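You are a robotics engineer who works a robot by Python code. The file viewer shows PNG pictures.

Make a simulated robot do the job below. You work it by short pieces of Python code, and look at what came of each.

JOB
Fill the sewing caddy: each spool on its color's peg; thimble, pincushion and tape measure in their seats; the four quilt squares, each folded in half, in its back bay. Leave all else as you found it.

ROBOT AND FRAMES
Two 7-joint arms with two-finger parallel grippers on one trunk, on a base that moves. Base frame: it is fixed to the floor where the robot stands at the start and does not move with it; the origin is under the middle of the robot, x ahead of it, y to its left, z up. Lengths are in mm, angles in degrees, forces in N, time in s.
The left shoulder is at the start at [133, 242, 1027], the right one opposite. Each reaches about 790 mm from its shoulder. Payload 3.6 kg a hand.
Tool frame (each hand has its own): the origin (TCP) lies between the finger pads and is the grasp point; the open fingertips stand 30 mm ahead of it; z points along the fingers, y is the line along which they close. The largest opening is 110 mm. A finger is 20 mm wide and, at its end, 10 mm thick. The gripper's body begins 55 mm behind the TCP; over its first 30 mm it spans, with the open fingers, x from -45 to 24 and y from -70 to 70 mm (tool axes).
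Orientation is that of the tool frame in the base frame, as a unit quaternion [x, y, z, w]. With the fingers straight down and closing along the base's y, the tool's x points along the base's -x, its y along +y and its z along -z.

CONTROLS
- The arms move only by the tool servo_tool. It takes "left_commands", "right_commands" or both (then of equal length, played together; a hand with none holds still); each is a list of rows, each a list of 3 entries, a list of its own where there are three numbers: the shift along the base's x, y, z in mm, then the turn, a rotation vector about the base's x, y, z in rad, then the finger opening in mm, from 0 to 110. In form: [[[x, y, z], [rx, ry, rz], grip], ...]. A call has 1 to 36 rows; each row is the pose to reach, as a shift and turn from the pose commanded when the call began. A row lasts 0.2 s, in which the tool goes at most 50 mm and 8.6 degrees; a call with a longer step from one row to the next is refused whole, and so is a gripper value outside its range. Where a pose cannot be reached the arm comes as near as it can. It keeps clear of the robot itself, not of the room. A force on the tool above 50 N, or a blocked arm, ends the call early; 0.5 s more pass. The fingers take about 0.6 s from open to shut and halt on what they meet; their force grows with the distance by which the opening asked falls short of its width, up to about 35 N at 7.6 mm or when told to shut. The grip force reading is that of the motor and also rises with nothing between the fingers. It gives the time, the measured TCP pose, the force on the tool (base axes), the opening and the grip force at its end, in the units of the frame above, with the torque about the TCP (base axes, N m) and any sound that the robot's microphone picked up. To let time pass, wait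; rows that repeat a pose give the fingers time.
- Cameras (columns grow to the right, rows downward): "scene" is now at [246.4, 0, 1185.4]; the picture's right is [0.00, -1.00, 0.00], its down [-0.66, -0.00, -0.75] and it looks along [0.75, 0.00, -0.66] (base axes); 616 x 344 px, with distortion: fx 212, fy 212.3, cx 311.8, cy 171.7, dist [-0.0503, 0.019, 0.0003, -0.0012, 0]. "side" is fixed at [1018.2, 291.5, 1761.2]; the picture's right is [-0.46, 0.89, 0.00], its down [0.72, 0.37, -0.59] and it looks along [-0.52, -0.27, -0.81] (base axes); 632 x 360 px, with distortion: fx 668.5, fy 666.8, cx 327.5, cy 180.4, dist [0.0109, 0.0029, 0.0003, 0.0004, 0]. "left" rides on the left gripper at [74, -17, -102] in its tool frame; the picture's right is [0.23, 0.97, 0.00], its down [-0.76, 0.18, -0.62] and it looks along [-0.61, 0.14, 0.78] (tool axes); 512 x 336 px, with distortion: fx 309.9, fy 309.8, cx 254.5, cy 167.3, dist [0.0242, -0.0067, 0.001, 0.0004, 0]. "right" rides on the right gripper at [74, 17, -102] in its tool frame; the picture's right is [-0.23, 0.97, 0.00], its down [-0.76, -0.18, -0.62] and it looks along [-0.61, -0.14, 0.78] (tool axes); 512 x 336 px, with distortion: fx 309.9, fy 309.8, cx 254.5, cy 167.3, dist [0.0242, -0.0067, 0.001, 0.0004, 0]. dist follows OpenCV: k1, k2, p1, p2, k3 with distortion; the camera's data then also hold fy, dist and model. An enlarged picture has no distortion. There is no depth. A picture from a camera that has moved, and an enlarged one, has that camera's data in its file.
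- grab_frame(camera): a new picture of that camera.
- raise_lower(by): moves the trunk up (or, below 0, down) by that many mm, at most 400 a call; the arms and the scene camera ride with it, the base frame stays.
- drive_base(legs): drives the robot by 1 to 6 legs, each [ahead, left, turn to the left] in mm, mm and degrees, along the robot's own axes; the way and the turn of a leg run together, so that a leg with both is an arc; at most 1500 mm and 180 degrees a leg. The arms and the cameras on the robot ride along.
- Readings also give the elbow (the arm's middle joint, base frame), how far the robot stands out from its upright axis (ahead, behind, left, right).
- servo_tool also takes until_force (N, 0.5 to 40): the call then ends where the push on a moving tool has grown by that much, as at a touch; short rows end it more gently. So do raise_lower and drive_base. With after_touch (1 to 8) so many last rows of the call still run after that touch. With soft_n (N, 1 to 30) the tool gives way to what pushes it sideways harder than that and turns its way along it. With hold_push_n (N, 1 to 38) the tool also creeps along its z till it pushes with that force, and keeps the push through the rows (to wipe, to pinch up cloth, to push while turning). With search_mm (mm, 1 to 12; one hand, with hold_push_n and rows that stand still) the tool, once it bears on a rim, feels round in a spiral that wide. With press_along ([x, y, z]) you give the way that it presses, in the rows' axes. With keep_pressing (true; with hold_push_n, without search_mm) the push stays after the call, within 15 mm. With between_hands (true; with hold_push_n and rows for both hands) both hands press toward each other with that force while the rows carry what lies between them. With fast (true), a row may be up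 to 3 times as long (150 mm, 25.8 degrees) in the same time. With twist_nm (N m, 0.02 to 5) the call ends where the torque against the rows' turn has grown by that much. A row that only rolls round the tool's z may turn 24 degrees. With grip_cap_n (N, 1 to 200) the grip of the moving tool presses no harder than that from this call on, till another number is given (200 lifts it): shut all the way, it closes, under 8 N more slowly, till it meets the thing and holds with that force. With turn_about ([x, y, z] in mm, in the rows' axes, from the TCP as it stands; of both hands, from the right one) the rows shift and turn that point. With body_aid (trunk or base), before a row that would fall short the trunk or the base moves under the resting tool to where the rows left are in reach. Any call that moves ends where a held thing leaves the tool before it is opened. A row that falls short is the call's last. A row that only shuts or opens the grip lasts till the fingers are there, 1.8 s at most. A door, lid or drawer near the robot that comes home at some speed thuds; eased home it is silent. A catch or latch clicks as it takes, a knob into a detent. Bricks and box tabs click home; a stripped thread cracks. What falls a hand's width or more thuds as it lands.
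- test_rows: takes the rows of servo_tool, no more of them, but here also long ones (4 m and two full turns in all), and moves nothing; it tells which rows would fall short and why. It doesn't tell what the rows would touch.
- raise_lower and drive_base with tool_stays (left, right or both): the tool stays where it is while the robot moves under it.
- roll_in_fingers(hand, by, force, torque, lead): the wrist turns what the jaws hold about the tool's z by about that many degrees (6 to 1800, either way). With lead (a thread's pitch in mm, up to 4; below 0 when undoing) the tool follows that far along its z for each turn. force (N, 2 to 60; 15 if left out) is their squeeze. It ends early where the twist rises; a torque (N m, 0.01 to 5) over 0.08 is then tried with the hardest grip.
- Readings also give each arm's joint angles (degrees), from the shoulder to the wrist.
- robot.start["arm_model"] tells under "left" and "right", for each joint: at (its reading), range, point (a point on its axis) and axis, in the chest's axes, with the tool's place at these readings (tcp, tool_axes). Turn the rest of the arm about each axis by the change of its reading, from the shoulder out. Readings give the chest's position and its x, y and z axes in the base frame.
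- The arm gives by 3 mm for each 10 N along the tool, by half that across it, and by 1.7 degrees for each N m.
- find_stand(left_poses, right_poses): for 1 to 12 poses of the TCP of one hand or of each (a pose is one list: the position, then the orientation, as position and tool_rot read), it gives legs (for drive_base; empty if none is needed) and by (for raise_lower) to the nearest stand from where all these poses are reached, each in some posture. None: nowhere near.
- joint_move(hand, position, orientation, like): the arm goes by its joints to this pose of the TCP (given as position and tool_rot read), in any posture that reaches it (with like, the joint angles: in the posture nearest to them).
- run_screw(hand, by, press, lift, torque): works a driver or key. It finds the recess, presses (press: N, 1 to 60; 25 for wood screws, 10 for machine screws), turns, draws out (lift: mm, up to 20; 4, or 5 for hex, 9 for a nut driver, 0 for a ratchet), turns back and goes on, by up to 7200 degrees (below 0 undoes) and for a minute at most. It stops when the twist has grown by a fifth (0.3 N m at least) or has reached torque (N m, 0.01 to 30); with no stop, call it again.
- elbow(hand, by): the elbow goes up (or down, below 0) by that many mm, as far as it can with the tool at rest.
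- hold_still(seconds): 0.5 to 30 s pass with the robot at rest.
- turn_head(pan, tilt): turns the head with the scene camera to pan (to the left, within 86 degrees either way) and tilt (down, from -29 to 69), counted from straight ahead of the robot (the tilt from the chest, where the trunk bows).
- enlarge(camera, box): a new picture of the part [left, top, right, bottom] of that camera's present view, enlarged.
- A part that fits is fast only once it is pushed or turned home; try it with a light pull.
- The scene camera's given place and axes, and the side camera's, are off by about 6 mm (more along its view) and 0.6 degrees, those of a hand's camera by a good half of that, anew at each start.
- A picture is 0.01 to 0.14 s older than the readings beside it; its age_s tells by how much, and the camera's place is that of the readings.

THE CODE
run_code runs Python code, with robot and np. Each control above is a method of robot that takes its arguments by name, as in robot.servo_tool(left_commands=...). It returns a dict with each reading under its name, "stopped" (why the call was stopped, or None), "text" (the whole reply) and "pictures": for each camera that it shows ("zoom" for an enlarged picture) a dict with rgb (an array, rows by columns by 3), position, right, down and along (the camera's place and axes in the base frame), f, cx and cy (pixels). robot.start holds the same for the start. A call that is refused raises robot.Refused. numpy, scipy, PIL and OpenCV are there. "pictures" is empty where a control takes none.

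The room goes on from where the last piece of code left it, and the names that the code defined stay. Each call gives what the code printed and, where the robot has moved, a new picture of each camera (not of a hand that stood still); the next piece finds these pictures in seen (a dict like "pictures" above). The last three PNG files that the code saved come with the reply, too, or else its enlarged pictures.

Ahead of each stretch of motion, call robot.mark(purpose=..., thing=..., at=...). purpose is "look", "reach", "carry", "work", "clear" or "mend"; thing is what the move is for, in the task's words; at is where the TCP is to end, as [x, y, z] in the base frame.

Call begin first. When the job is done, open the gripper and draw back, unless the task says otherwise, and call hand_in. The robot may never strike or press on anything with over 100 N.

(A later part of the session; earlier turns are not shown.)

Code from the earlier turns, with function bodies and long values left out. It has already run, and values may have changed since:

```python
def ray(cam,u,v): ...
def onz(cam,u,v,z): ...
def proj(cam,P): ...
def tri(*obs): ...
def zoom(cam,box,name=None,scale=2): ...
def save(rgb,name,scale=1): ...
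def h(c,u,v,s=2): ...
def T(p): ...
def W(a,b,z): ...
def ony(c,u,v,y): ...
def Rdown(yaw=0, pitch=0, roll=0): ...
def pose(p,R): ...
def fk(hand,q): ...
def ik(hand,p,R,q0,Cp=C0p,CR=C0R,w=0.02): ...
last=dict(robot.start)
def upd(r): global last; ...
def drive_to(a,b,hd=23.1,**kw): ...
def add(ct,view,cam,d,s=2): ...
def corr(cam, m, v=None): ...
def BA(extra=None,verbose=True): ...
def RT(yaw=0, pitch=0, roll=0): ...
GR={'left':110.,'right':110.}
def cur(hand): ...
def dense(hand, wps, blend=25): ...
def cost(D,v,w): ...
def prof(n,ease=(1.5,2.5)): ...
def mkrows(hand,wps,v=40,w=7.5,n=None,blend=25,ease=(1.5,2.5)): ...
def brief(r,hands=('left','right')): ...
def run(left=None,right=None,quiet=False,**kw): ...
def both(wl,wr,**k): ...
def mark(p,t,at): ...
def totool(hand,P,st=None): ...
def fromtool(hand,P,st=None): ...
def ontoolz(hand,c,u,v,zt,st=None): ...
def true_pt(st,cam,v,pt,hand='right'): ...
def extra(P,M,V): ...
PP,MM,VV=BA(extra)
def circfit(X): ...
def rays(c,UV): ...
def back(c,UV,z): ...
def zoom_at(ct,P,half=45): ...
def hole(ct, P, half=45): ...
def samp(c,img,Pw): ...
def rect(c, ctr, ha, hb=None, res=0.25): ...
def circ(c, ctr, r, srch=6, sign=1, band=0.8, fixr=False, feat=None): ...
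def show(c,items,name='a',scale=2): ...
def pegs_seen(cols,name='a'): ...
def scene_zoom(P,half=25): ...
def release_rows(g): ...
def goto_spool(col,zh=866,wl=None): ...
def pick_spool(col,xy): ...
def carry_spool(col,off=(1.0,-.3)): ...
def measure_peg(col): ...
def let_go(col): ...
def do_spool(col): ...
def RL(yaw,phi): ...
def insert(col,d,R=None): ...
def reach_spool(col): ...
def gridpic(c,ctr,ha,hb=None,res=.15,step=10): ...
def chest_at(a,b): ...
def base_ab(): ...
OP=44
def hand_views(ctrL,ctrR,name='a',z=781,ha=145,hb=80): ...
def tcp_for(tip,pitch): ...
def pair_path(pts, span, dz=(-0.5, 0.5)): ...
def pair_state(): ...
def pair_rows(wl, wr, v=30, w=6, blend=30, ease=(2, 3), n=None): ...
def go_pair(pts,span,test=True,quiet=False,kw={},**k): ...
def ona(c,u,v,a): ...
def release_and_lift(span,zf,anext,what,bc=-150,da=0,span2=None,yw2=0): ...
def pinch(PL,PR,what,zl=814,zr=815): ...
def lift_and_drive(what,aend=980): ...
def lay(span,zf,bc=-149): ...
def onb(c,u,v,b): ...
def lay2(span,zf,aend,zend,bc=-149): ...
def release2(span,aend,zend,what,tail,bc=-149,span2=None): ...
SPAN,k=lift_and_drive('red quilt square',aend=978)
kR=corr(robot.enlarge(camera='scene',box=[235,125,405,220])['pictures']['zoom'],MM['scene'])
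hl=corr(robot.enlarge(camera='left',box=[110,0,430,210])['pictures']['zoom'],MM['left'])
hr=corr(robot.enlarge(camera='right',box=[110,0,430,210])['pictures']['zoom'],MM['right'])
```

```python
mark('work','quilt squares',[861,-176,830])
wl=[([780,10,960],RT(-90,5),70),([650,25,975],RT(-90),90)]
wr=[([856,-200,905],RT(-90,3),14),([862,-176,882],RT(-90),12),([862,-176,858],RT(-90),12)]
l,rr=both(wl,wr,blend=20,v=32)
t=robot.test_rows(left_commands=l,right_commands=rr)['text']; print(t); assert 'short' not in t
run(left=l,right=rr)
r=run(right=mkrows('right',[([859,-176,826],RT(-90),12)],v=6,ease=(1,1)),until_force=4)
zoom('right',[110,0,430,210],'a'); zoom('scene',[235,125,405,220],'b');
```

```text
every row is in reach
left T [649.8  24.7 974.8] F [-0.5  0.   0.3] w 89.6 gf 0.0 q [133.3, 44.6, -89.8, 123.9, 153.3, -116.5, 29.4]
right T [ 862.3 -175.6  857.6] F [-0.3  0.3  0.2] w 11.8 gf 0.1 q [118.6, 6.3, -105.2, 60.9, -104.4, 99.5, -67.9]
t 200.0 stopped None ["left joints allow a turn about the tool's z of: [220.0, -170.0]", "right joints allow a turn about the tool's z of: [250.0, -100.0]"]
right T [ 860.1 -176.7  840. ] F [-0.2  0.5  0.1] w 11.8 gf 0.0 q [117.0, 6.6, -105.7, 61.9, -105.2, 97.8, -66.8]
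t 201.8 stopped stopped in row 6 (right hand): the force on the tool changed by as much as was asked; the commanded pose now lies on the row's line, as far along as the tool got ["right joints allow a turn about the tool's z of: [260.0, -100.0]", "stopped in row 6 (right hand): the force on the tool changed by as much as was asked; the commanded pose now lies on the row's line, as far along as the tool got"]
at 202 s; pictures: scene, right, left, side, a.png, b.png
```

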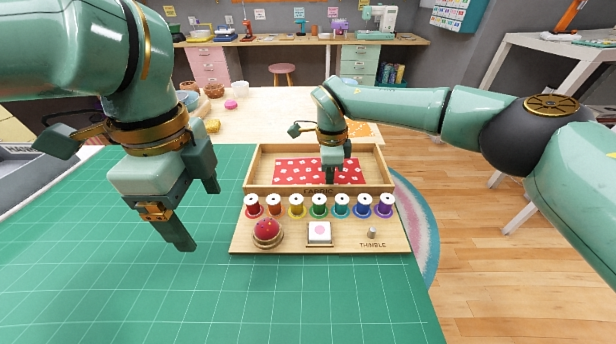

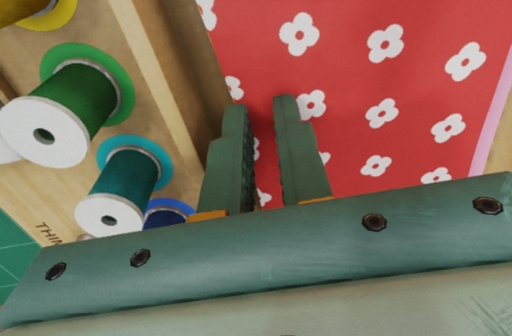

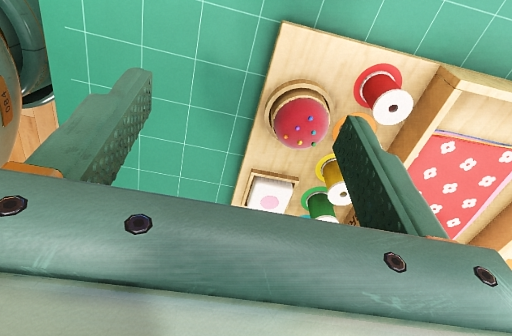

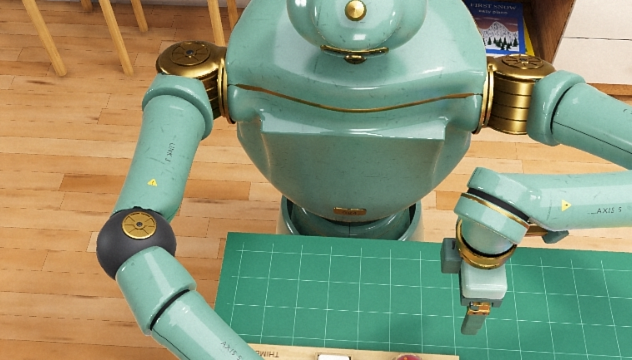

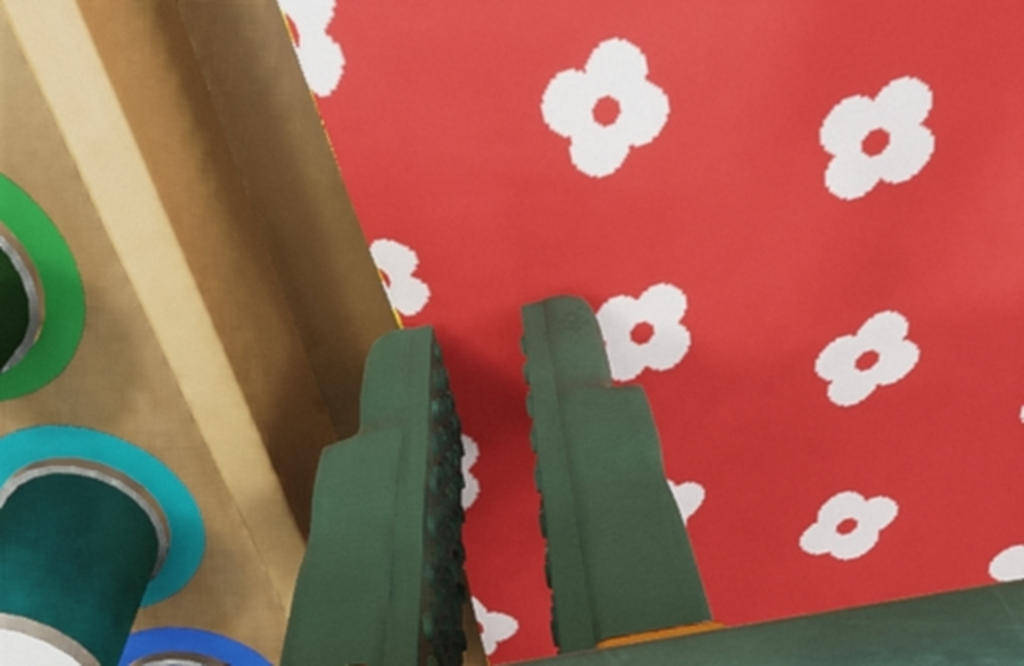

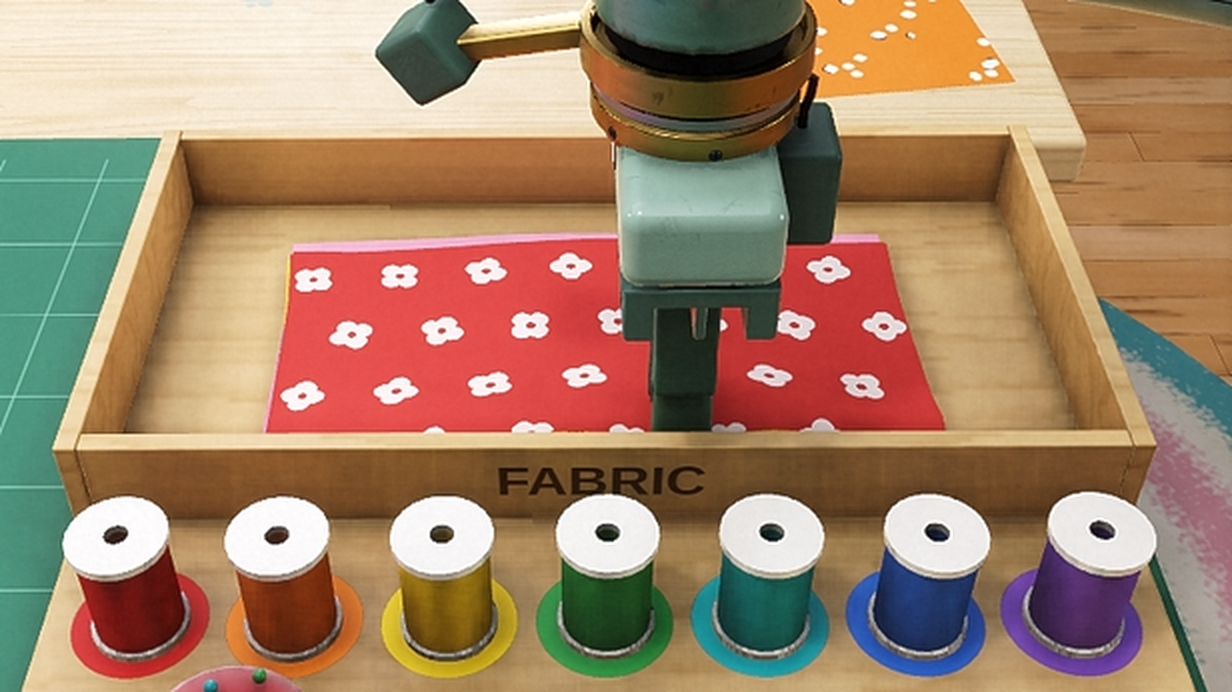

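```python
p=T(cur('right')[0]); tgt=[650,-345,975]
mark('clear','quilt squares',tgt)
rows=mkrows('right',[([p[0],p[1],905],RT(-90),12),([780,-270,955],RT(-90),70),(tgt,RT(-90),90)],blend=30,v=36,ease=(3,3))
t=robot.test_rows(right_commands=rows)['text']; print(t); assert 'short' not in t
run(right=rows)
kF=corr(robot.enlarge(camera='scene',box=[225,130,420,260])['pictures']['zoom'],MM['scene']); save(kF['rgb'],'a',2)
hF=corr(robot.enlarge(camera='left',box=[370,80,512,260])['pictures']['zoom'],MM['left']); save(hF['rgb'],'b',2)
save(gridpic(kF,[915,-150,800],115,200,res=.4,step=20),'c')
```

```text
every row is in reach
right T [ 650.  -344.8  976. ] F [-0.1  0.6  0.2] w 90.2 gf 0.1 q [142.2, 52.3, -100.0, 125.7, -100.6, 112.5, -54.8]
t 204.6 stopped None ["right joints allow a turn about the tool's z of: [230.0, -110.0]"]
at 205 s; pictures: scene, right, side, a.png, b.png, c.png
```

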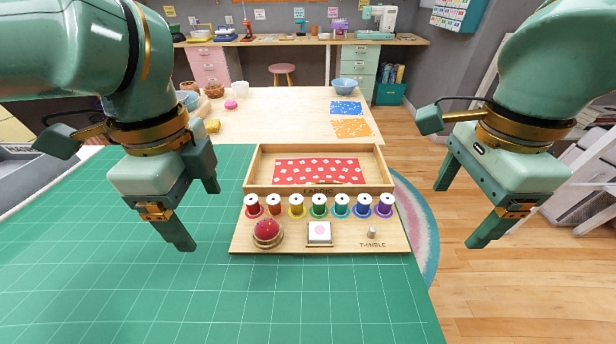

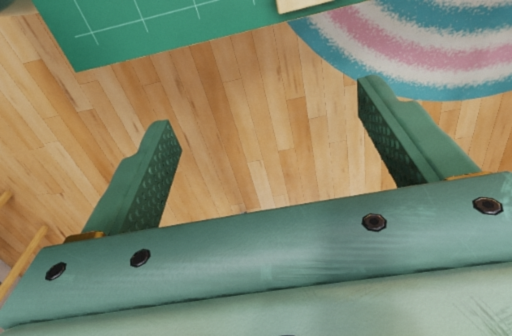

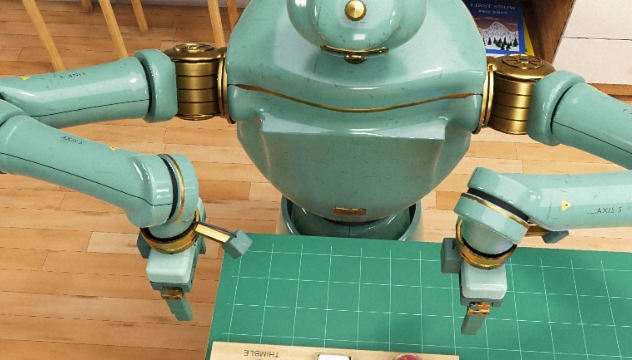

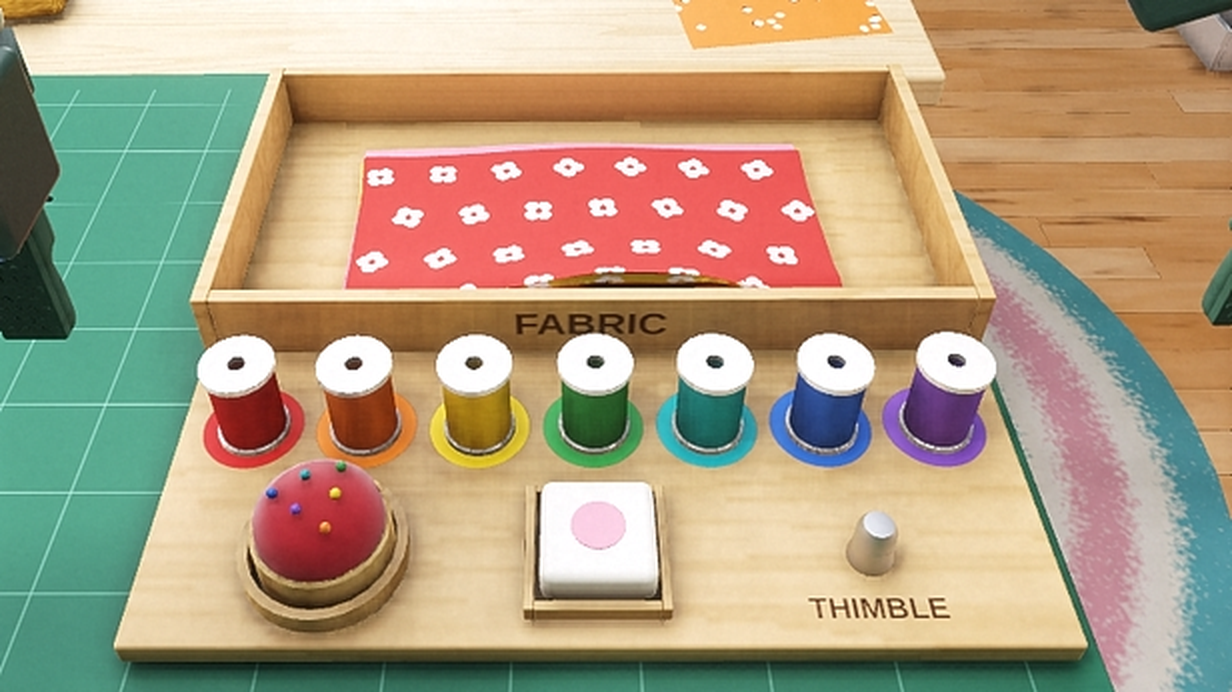

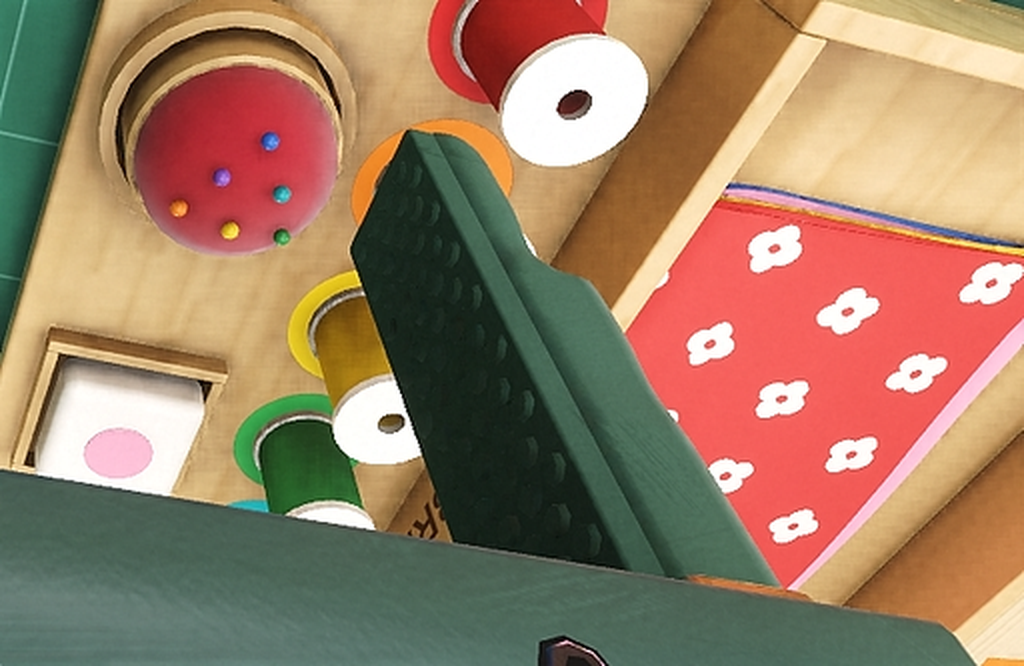

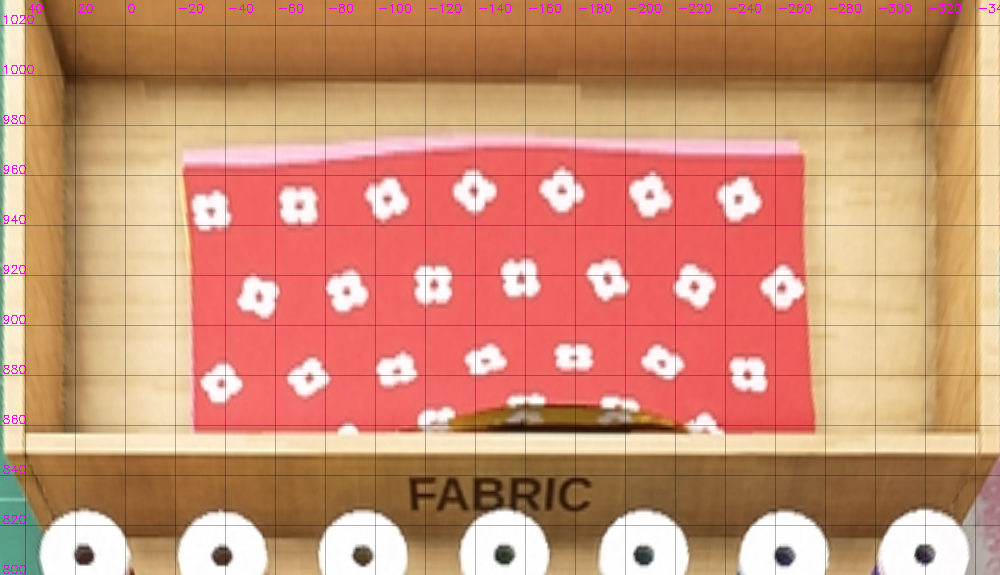

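Request:
hand_in()

```text
Handed in.
```

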